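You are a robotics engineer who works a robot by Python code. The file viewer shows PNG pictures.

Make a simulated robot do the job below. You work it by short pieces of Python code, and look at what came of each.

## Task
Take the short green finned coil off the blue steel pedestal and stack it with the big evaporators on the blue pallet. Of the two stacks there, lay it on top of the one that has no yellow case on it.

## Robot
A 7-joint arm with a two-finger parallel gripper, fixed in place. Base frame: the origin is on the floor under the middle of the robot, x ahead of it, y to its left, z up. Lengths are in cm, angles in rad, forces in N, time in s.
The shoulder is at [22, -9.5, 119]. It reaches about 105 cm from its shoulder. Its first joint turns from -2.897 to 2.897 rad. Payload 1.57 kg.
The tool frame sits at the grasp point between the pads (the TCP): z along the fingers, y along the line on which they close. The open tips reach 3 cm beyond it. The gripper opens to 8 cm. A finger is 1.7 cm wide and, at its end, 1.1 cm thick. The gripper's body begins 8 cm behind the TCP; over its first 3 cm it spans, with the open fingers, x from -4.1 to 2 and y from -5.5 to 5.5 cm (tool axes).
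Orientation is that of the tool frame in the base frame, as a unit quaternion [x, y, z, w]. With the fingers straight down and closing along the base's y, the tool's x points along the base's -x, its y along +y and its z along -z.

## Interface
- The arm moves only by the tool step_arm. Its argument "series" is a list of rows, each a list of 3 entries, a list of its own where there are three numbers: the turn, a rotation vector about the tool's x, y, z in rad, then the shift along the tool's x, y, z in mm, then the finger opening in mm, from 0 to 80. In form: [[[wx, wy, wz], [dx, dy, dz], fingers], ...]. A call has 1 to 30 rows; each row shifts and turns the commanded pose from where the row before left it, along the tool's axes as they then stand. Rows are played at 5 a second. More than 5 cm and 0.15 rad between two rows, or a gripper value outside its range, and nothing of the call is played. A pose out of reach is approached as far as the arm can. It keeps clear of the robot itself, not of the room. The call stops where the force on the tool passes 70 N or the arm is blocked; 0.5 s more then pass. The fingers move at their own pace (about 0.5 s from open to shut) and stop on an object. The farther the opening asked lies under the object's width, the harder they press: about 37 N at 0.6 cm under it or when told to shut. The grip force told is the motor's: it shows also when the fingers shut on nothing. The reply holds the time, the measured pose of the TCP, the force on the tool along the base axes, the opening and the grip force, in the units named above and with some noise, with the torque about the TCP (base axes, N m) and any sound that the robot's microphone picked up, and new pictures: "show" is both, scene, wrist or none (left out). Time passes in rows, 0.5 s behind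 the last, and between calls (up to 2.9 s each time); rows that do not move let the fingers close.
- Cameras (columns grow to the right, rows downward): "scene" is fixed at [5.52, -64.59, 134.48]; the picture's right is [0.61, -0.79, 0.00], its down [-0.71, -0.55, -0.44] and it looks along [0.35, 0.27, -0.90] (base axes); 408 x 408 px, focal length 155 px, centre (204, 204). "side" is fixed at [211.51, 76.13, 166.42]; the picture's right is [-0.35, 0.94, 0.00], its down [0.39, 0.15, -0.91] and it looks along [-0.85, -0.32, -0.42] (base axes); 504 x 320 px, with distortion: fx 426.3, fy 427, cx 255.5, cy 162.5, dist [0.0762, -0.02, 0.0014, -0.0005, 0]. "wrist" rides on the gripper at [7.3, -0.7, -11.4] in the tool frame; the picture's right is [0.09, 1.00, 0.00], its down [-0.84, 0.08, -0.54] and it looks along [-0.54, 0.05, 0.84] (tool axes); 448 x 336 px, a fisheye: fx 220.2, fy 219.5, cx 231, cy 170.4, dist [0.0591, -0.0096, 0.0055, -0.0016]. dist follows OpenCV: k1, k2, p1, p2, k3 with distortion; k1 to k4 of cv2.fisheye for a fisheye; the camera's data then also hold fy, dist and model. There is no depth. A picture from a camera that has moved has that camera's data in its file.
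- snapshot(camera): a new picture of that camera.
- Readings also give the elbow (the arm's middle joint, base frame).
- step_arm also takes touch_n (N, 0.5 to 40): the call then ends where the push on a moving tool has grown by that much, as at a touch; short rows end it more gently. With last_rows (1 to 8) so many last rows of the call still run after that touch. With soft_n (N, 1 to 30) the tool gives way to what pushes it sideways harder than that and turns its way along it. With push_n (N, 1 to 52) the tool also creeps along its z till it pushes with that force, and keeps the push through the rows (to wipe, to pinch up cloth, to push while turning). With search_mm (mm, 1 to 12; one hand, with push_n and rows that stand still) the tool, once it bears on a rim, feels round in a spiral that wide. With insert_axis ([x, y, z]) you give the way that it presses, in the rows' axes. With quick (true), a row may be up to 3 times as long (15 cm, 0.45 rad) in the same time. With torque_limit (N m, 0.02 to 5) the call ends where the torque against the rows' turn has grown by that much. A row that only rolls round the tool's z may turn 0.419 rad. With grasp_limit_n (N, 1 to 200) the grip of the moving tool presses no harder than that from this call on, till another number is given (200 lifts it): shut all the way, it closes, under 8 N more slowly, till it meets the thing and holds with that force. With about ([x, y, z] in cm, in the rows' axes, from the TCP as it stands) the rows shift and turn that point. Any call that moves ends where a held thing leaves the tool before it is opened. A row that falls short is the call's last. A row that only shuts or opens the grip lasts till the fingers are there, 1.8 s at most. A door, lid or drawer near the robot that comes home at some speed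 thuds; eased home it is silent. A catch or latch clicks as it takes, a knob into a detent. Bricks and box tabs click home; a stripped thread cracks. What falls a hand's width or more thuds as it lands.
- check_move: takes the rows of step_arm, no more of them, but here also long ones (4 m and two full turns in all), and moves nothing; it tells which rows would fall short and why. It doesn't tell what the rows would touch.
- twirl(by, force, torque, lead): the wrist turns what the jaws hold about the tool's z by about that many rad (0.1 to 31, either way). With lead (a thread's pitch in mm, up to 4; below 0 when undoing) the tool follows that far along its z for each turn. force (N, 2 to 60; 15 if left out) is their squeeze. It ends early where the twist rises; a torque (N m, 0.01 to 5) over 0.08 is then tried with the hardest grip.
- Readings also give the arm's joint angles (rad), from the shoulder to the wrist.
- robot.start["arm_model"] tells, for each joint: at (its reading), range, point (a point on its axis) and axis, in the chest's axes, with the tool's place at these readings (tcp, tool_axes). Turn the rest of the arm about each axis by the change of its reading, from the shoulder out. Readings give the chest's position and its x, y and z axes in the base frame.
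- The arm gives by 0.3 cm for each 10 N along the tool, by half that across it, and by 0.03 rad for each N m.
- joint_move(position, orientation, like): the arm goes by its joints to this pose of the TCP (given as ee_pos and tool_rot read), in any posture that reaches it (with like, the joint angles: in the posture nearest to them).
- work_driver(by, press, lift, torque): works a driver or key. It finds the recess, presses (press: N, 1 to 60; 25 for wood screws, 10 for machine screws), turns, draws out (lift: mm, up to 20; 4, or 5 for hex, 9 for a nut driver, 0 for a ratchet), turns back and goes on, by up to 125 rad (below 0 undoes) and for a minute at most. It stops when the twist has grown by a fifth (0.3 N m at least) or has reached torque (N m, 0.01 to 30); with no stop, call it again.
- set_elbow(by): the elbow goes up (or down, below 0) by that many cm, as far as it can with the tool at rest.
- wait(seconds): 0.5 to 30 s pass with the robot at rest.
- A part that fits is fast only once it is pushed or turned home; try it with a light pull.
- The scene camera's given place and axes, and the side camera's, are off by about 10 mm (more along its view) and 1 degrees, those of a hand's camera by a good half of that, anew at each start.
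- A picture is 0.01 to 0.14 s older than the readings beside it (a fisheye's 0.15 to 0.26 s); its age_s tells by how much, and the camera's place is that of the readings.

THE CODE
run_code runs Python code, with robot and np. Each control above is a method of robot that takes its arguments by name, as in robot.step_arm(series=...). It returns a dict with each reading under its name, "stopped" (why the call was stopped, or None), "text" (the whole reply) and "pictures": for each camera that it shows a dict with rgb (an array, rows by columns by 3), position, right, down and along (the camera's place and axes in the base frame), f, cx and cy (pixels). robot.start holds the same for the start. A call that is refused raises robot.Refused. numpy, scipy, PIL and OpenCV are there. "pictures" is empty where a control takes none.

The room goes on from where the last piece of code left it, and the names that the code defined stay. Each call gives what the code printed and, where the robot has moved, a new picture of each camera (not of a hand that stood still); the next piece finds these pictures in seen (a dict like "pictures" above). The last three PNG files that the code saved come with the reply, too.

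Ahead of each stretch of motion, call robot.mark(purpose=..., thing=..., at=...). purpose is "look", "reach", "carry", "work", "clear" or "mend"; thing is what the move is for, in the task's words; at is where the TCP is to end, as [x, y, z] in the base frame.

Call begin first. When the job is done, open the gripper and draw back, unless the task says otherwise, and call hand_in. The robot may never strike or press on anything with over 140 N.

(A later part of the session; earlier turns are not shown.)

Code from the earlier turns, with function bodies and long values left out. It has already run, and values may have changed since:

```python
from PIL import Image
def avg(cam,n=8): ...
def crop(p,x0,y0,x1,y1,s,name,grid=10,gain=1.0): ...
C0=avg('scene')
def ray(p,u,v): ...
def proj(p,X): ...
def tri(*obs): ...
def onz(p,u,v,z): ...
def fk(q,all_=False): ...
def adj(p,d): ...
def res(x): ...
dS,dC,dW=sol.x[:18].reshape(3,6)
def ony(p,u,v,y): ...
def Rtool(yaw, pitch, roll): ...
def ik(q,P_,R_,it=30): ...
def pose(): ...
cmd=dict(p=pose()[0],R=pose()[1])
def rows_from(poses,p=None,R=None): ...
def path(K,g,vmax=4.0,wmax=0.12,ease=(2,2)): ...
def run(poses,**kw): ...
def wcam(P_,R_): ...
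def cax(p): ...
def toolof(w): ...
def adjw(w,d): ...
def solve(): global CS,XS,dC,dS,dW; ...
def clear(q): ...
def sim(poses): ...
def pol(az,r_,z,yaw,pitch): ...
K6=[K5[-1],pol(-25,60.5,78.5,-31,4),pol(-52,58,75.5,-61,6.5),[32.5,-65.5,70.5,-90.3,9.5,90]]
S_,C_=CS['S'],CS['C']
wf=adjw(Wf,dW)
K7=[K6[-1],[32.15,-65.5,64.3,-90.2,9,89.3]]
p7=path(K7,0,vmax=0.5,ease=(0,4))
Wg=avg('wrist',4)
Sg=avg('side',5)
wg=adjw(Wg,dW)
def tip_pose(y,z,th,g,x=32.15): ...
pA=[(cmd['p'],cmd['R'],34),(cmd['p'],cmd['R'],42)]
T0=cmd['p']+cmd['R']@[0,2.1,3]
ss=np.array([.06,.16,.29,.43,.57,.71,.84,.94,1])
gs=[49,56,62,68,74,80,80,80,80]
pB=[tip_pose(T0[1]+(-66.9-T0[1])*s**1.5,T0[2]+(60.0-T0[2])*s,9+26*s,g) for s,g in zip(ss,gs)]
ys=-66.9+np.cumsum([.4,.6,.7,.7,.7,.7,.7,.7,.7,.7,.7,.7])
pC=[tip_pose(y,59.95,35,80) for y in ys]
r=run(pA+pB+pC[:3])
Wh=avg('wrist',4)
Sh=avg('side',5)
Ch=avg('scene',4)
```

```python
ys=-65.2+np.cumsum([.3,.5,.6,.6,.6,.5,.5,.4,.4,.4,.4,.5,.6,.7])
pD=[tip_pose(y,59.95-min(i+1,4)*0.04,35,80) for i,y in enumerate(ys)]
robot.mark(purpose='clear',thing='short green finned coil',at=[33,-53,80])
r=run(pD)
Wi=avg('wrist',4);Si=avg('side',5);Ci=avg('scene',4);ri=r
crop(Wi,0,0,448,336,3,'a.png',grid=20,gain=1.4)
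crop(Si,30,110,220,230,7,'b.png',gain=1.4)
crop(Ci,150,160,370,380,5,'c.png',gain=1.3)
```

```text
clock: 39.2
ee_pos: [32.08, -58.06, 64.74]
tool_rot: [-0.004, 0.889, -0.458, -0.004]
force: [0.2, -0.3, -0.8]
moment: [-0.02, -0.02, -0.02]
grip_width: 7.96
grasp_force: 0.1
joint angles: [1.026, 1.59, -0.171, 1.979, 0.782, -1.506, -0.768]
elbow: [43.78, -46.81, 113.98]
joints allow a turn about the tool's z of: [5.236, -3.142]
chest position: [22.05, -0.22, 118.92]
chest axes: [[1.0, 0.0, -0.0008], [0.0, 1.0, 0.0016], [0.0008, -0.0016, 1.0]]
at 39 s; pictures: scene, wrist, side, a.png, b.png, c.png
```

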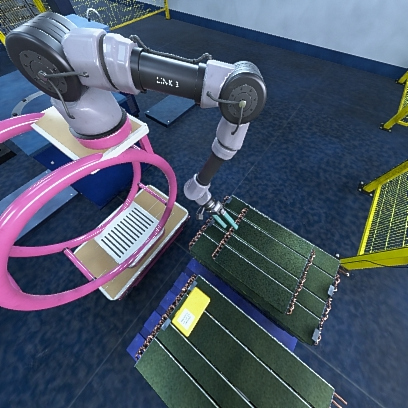

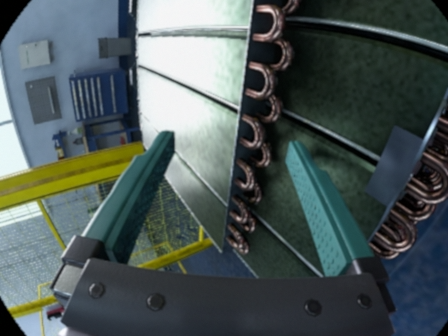

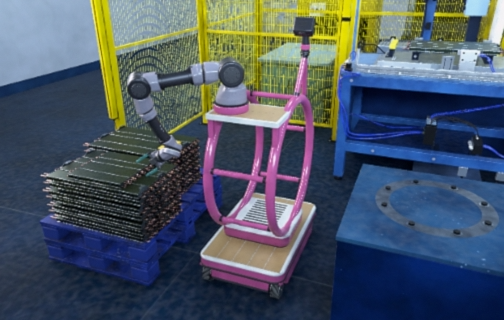

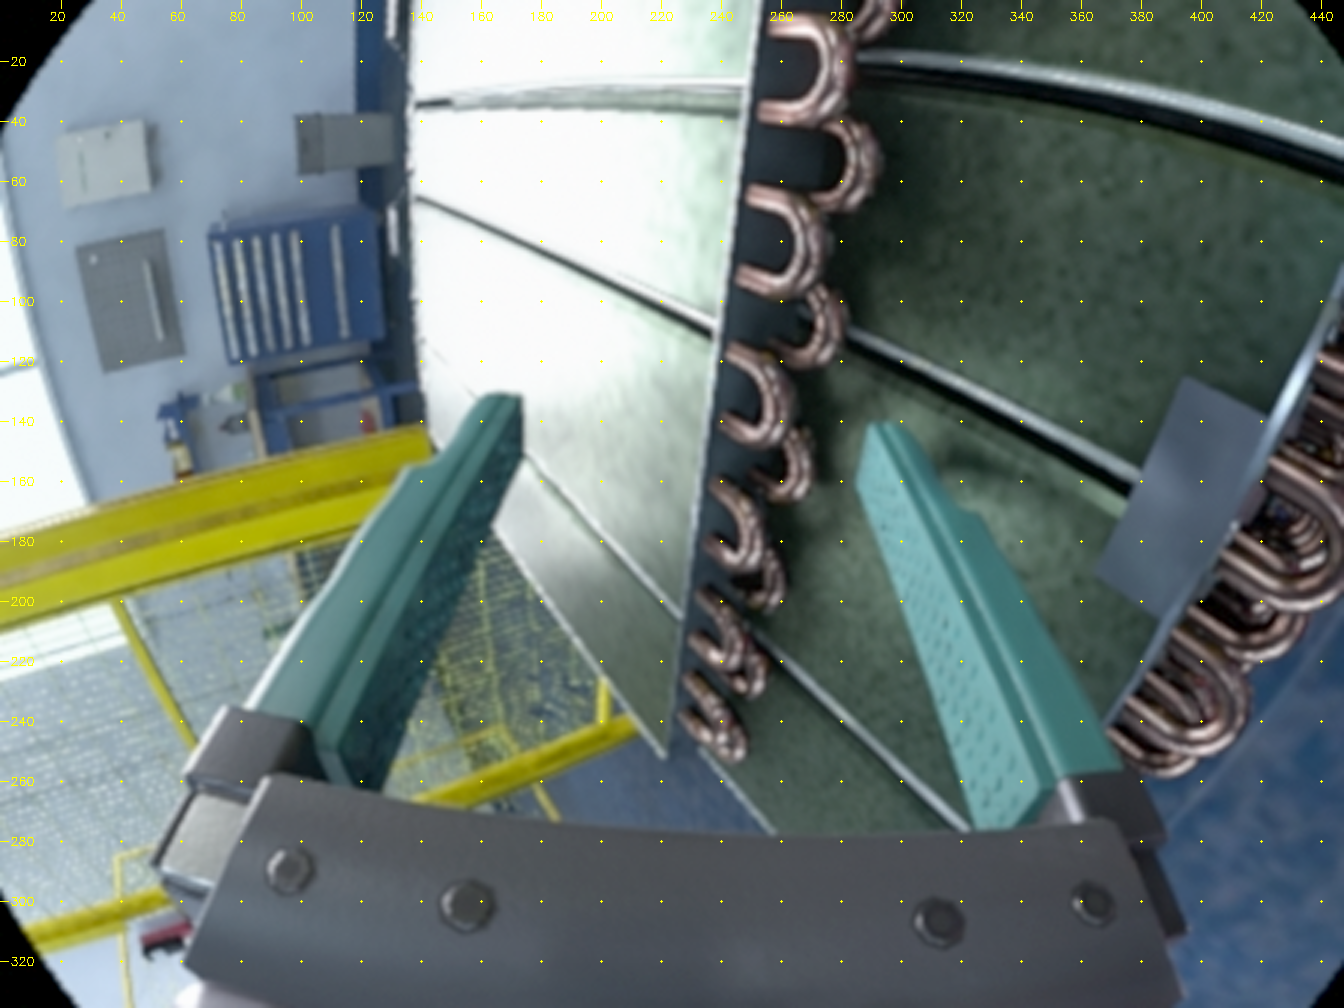

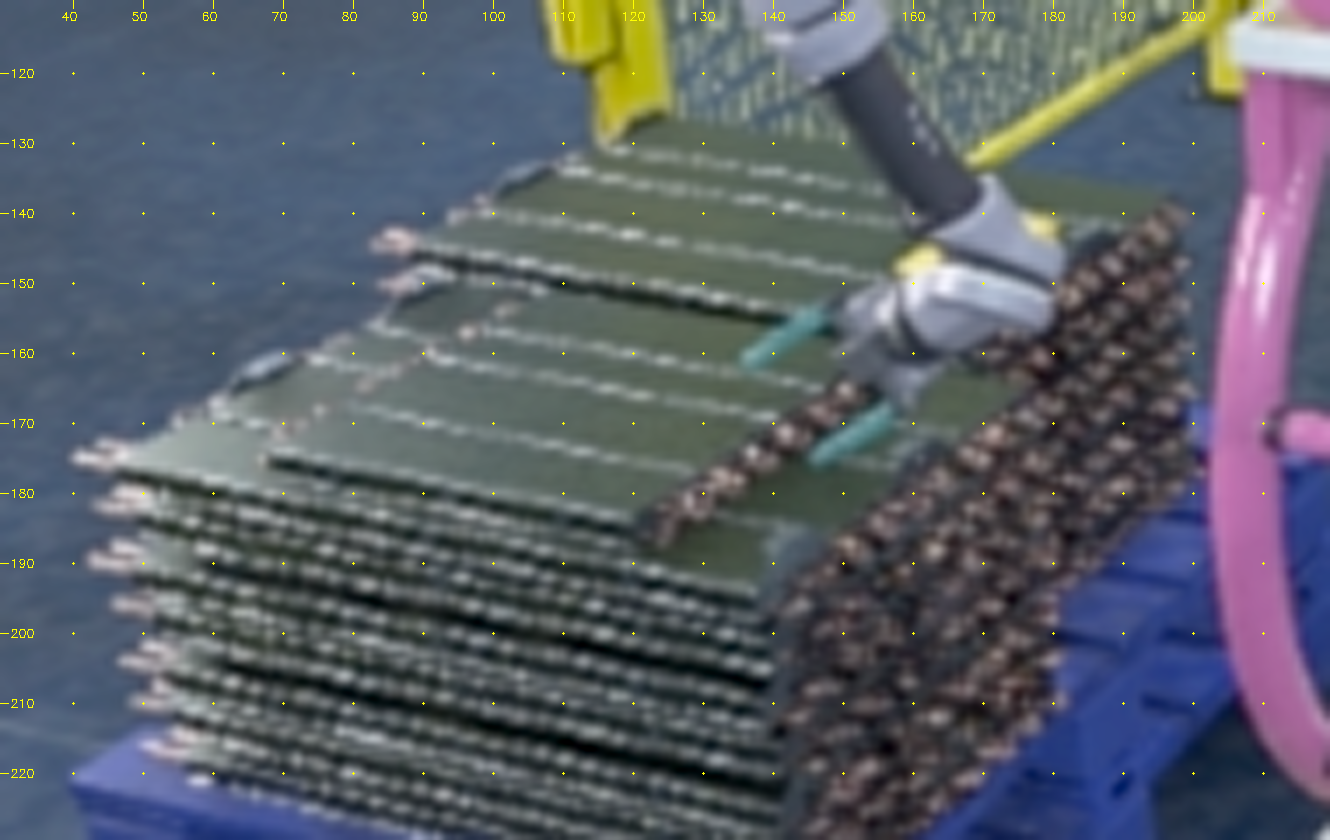

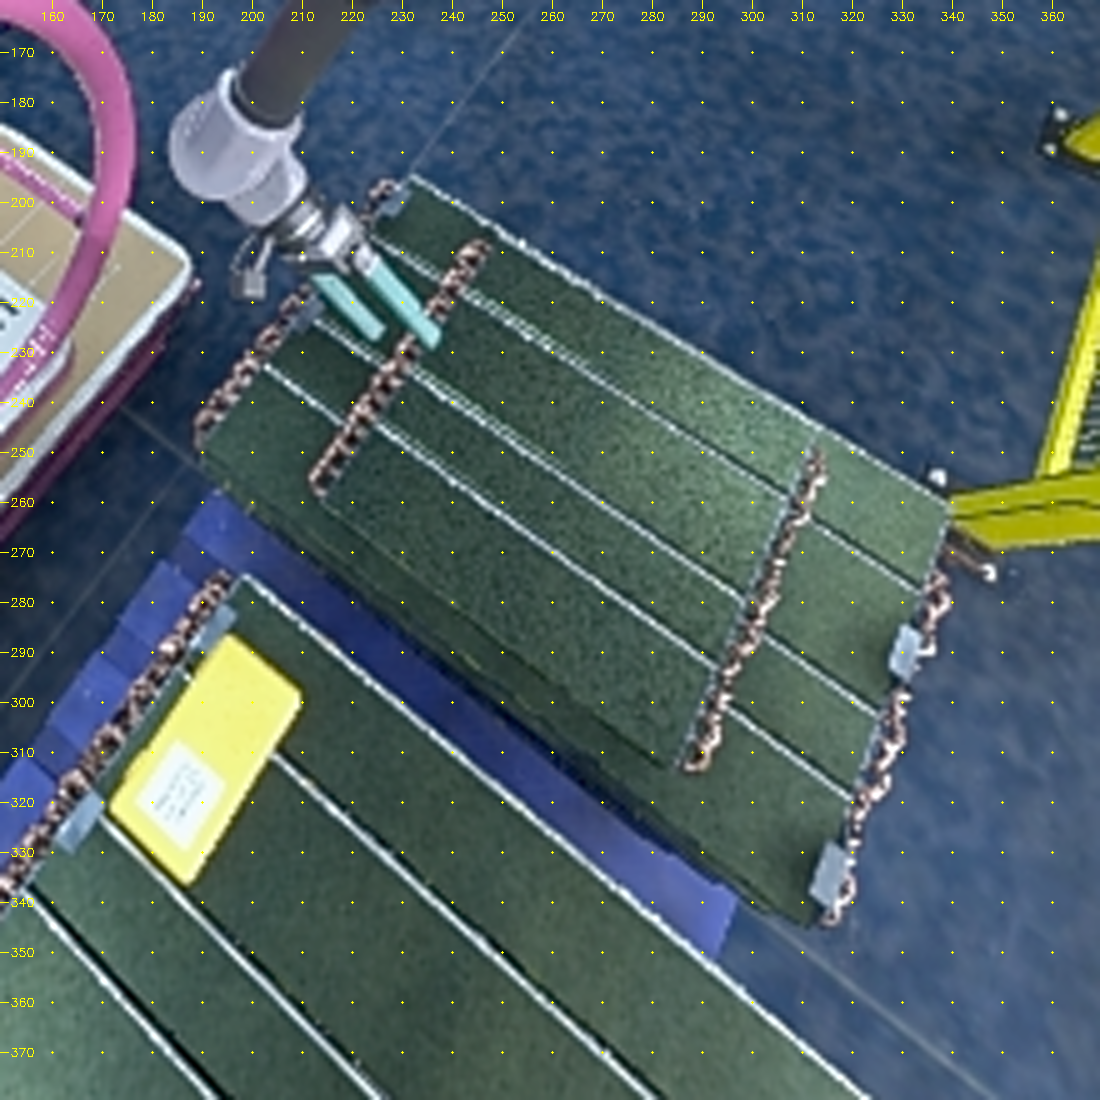

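```python
K8=[list(cmd['p'])+[-90.1,35,89.6],[33,-53,80,-90,38,89.6]]
p8=path(K8,80,vmax=3.5)
ck=robot.check_move(series=rows_from(p8))['text'];print(ck)
if ck.startswith('every'): r=run(p8)
Wj=avg('wrist',4);Sj=avg('side',5);Cj=avg('scene',4)
crop(Wj,0,0,448,336,3,'a.png',grid=0,gain=1.2)
crop(Sj,30,110,220,290,6,'b.png',gain=1.4)
d=np.abs(Cj['rgb'].astype(int)-C0['rgb']).clip(0,85).astype(np.uint8)*3
Image.fromarray(np.hstack([Cj['rgb'],d])).resize((1632,816)).save('c.png')
print(tri((S_,120,184.5),(C_,249,207)),tri((S_,67.5,174.5),(C_,312.5,247.5)),onz(C_,214,260,61.7),onz(C_,285.5,314,61.7))
```

```text
every row is in reach
clock: 41.0
ee_pos: [32.69, -53.24, 80.1]
tool_rot: [-0.006, 0.9, -0.435, -0.004]
force: [0.2, -0.3, -0.4]
moment: [-0.01, -0.02, 0.0]
grip_width: 7.96
grasp_force: 0.0
joint angles: [0.974, 1.236, -0.173, 2.402, 0.766, -1.529, -0.747]
elbow: [45.24, -44.95, 129.68]
joints allow a turn about the tool's z of: [5.411, -3.84]
chest position: [22.05, -0.2, 118.92]
chest axes: [[1.0, -0.0001, -0.0008], [0.0001, 1.0, 0.0015], [0.0008, -0.0015, 1.0]]
(array([ 49. , -62.1,  61.1]), [0.23, 0.23]) (array([ 48.6, -96.8,  60.8]), [0.23, 0.23]) [ 15.6 -62.6  61.7] [ 16.1 -96.7  61.7]
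at 41 s; pictures: scene, wrist, side, a.png, b.png, c.png
```

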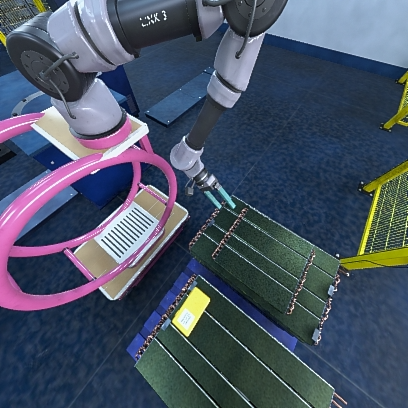

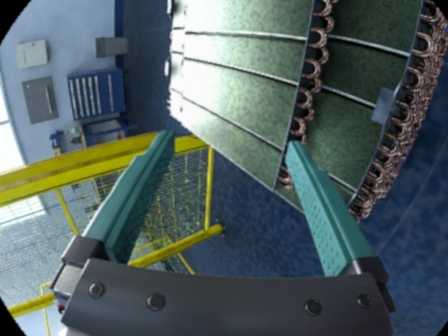

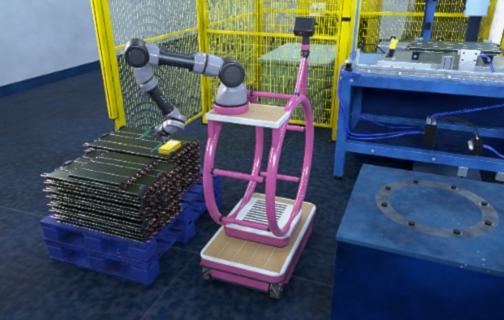

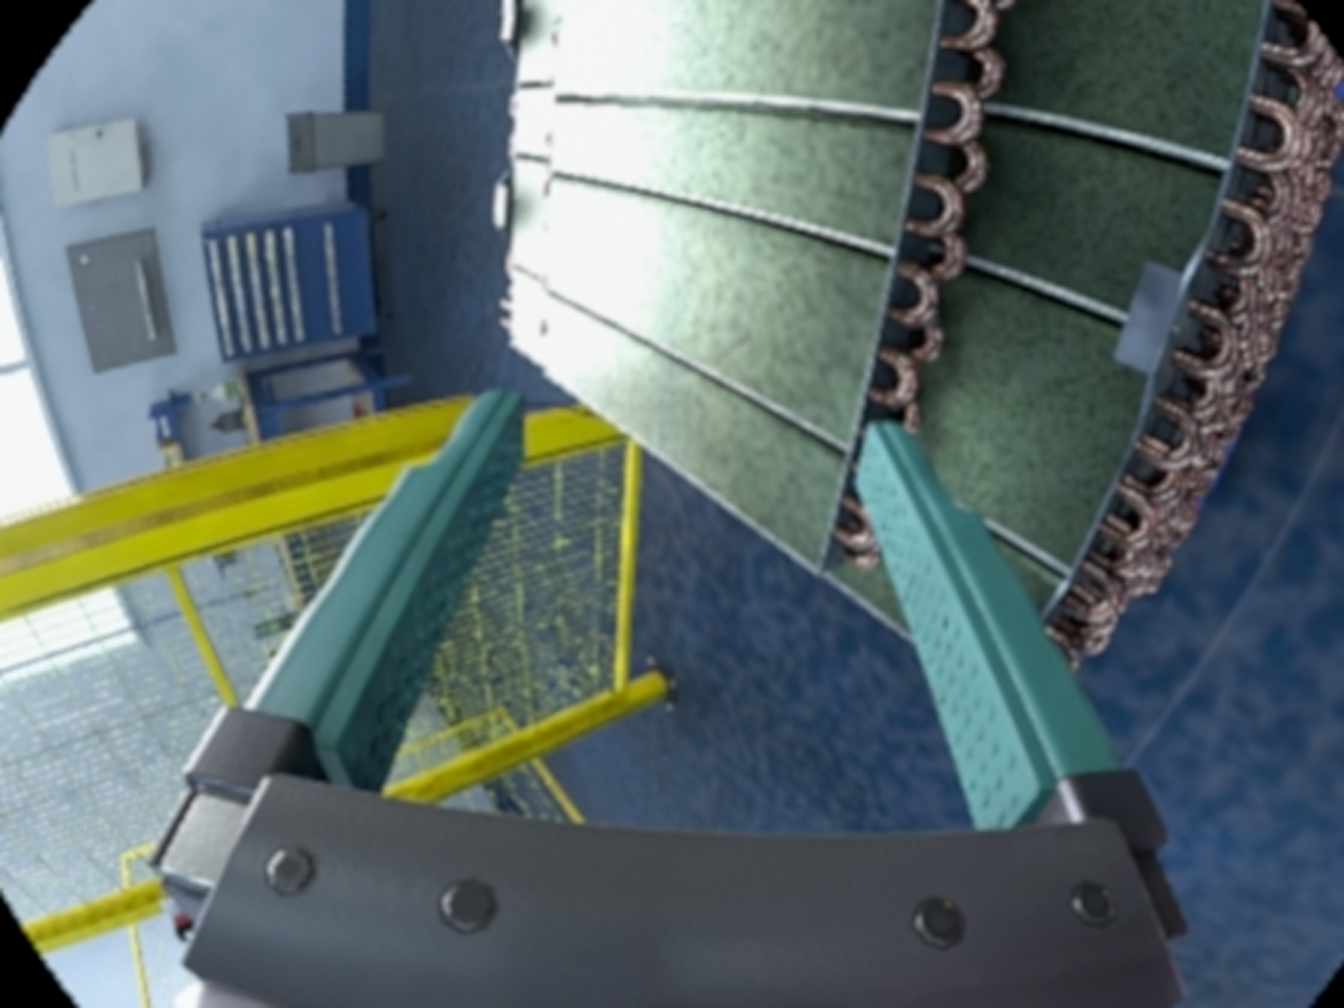

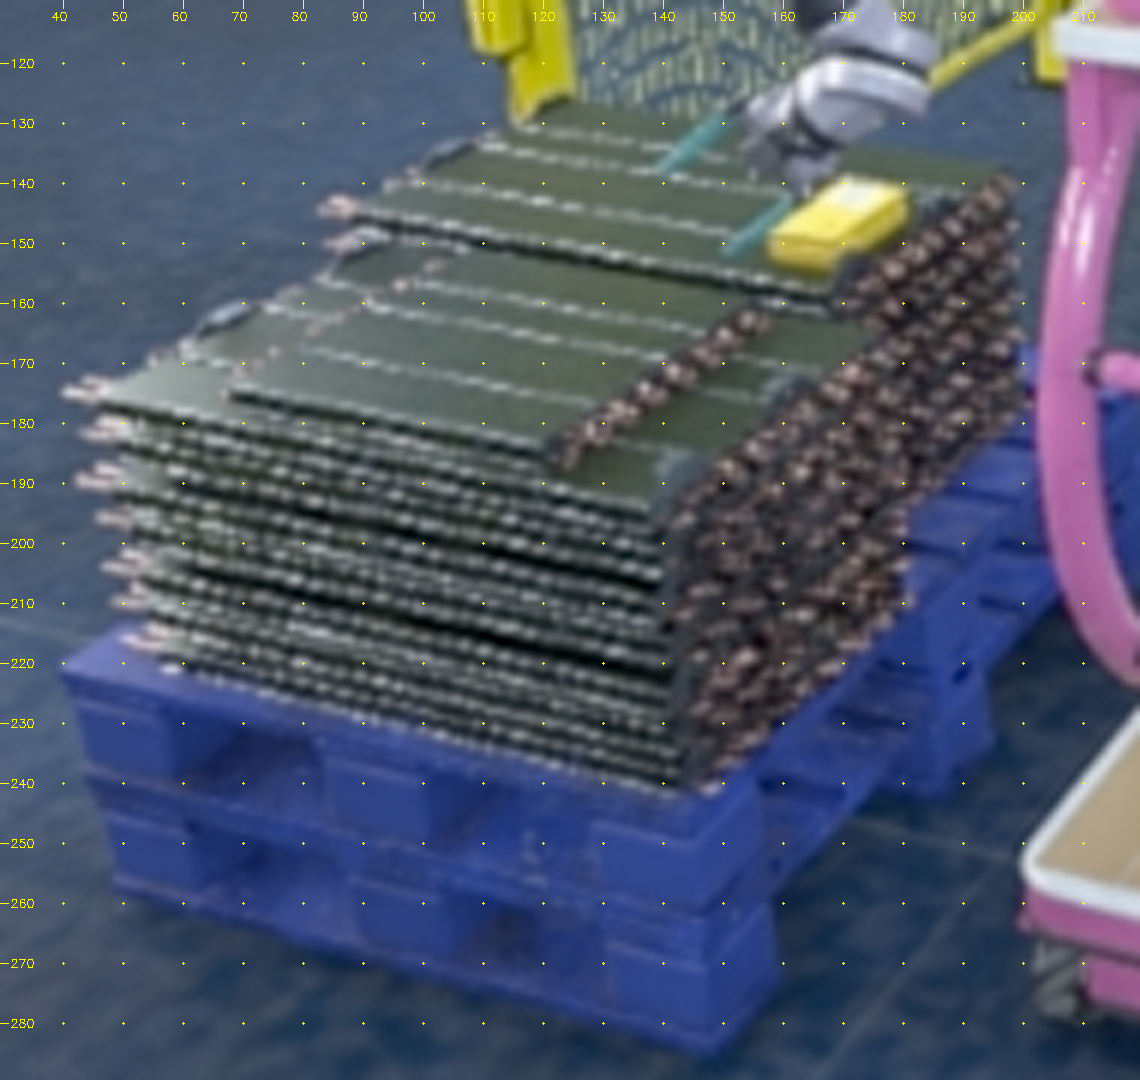

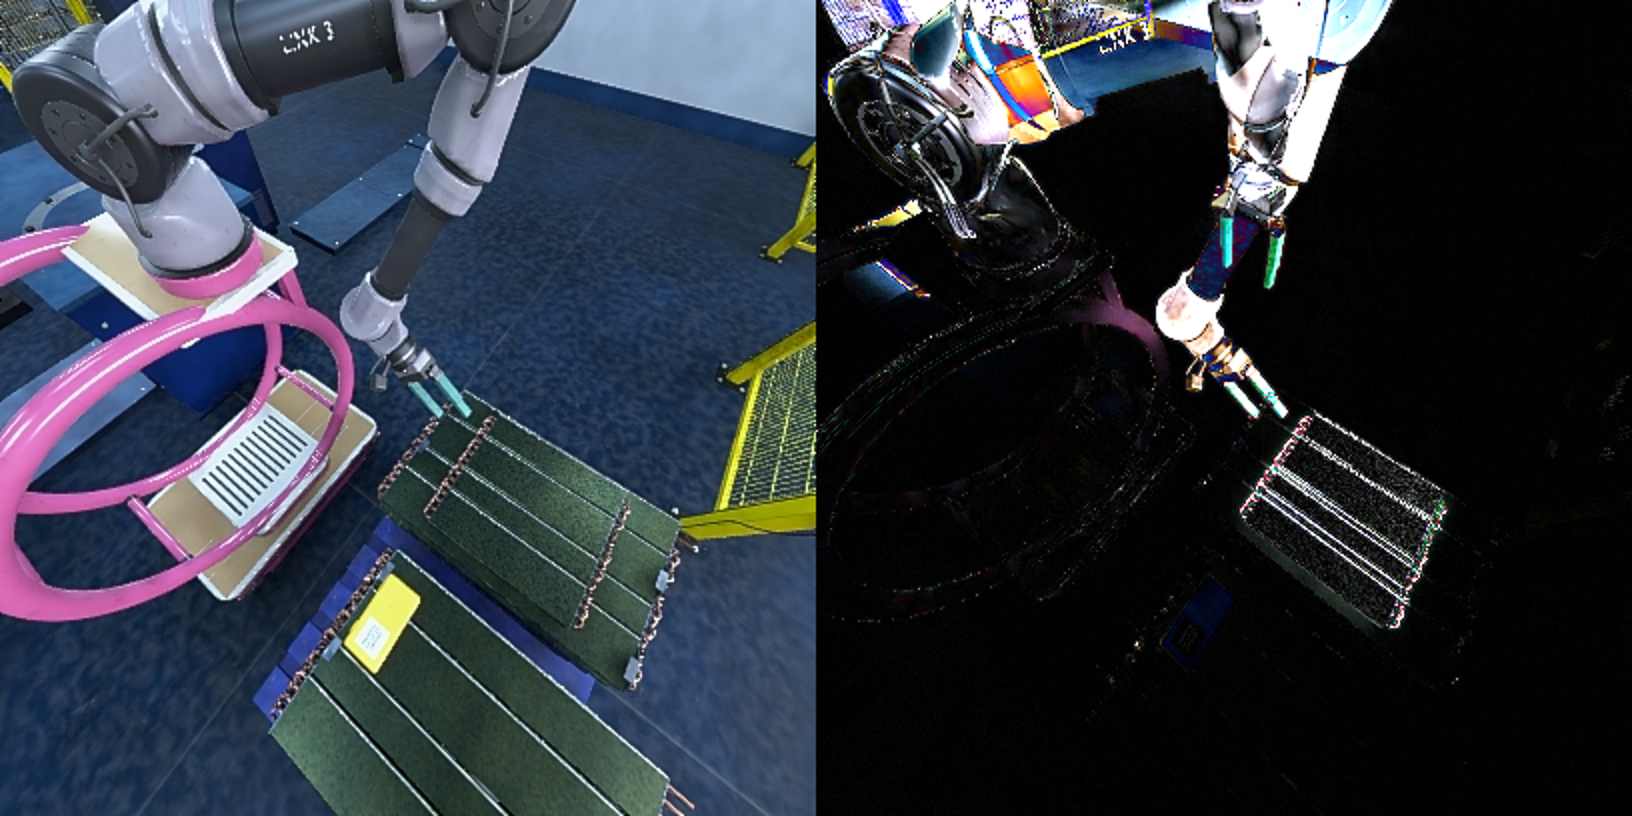

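Request:
hand_in()

```text
Handed in.
```

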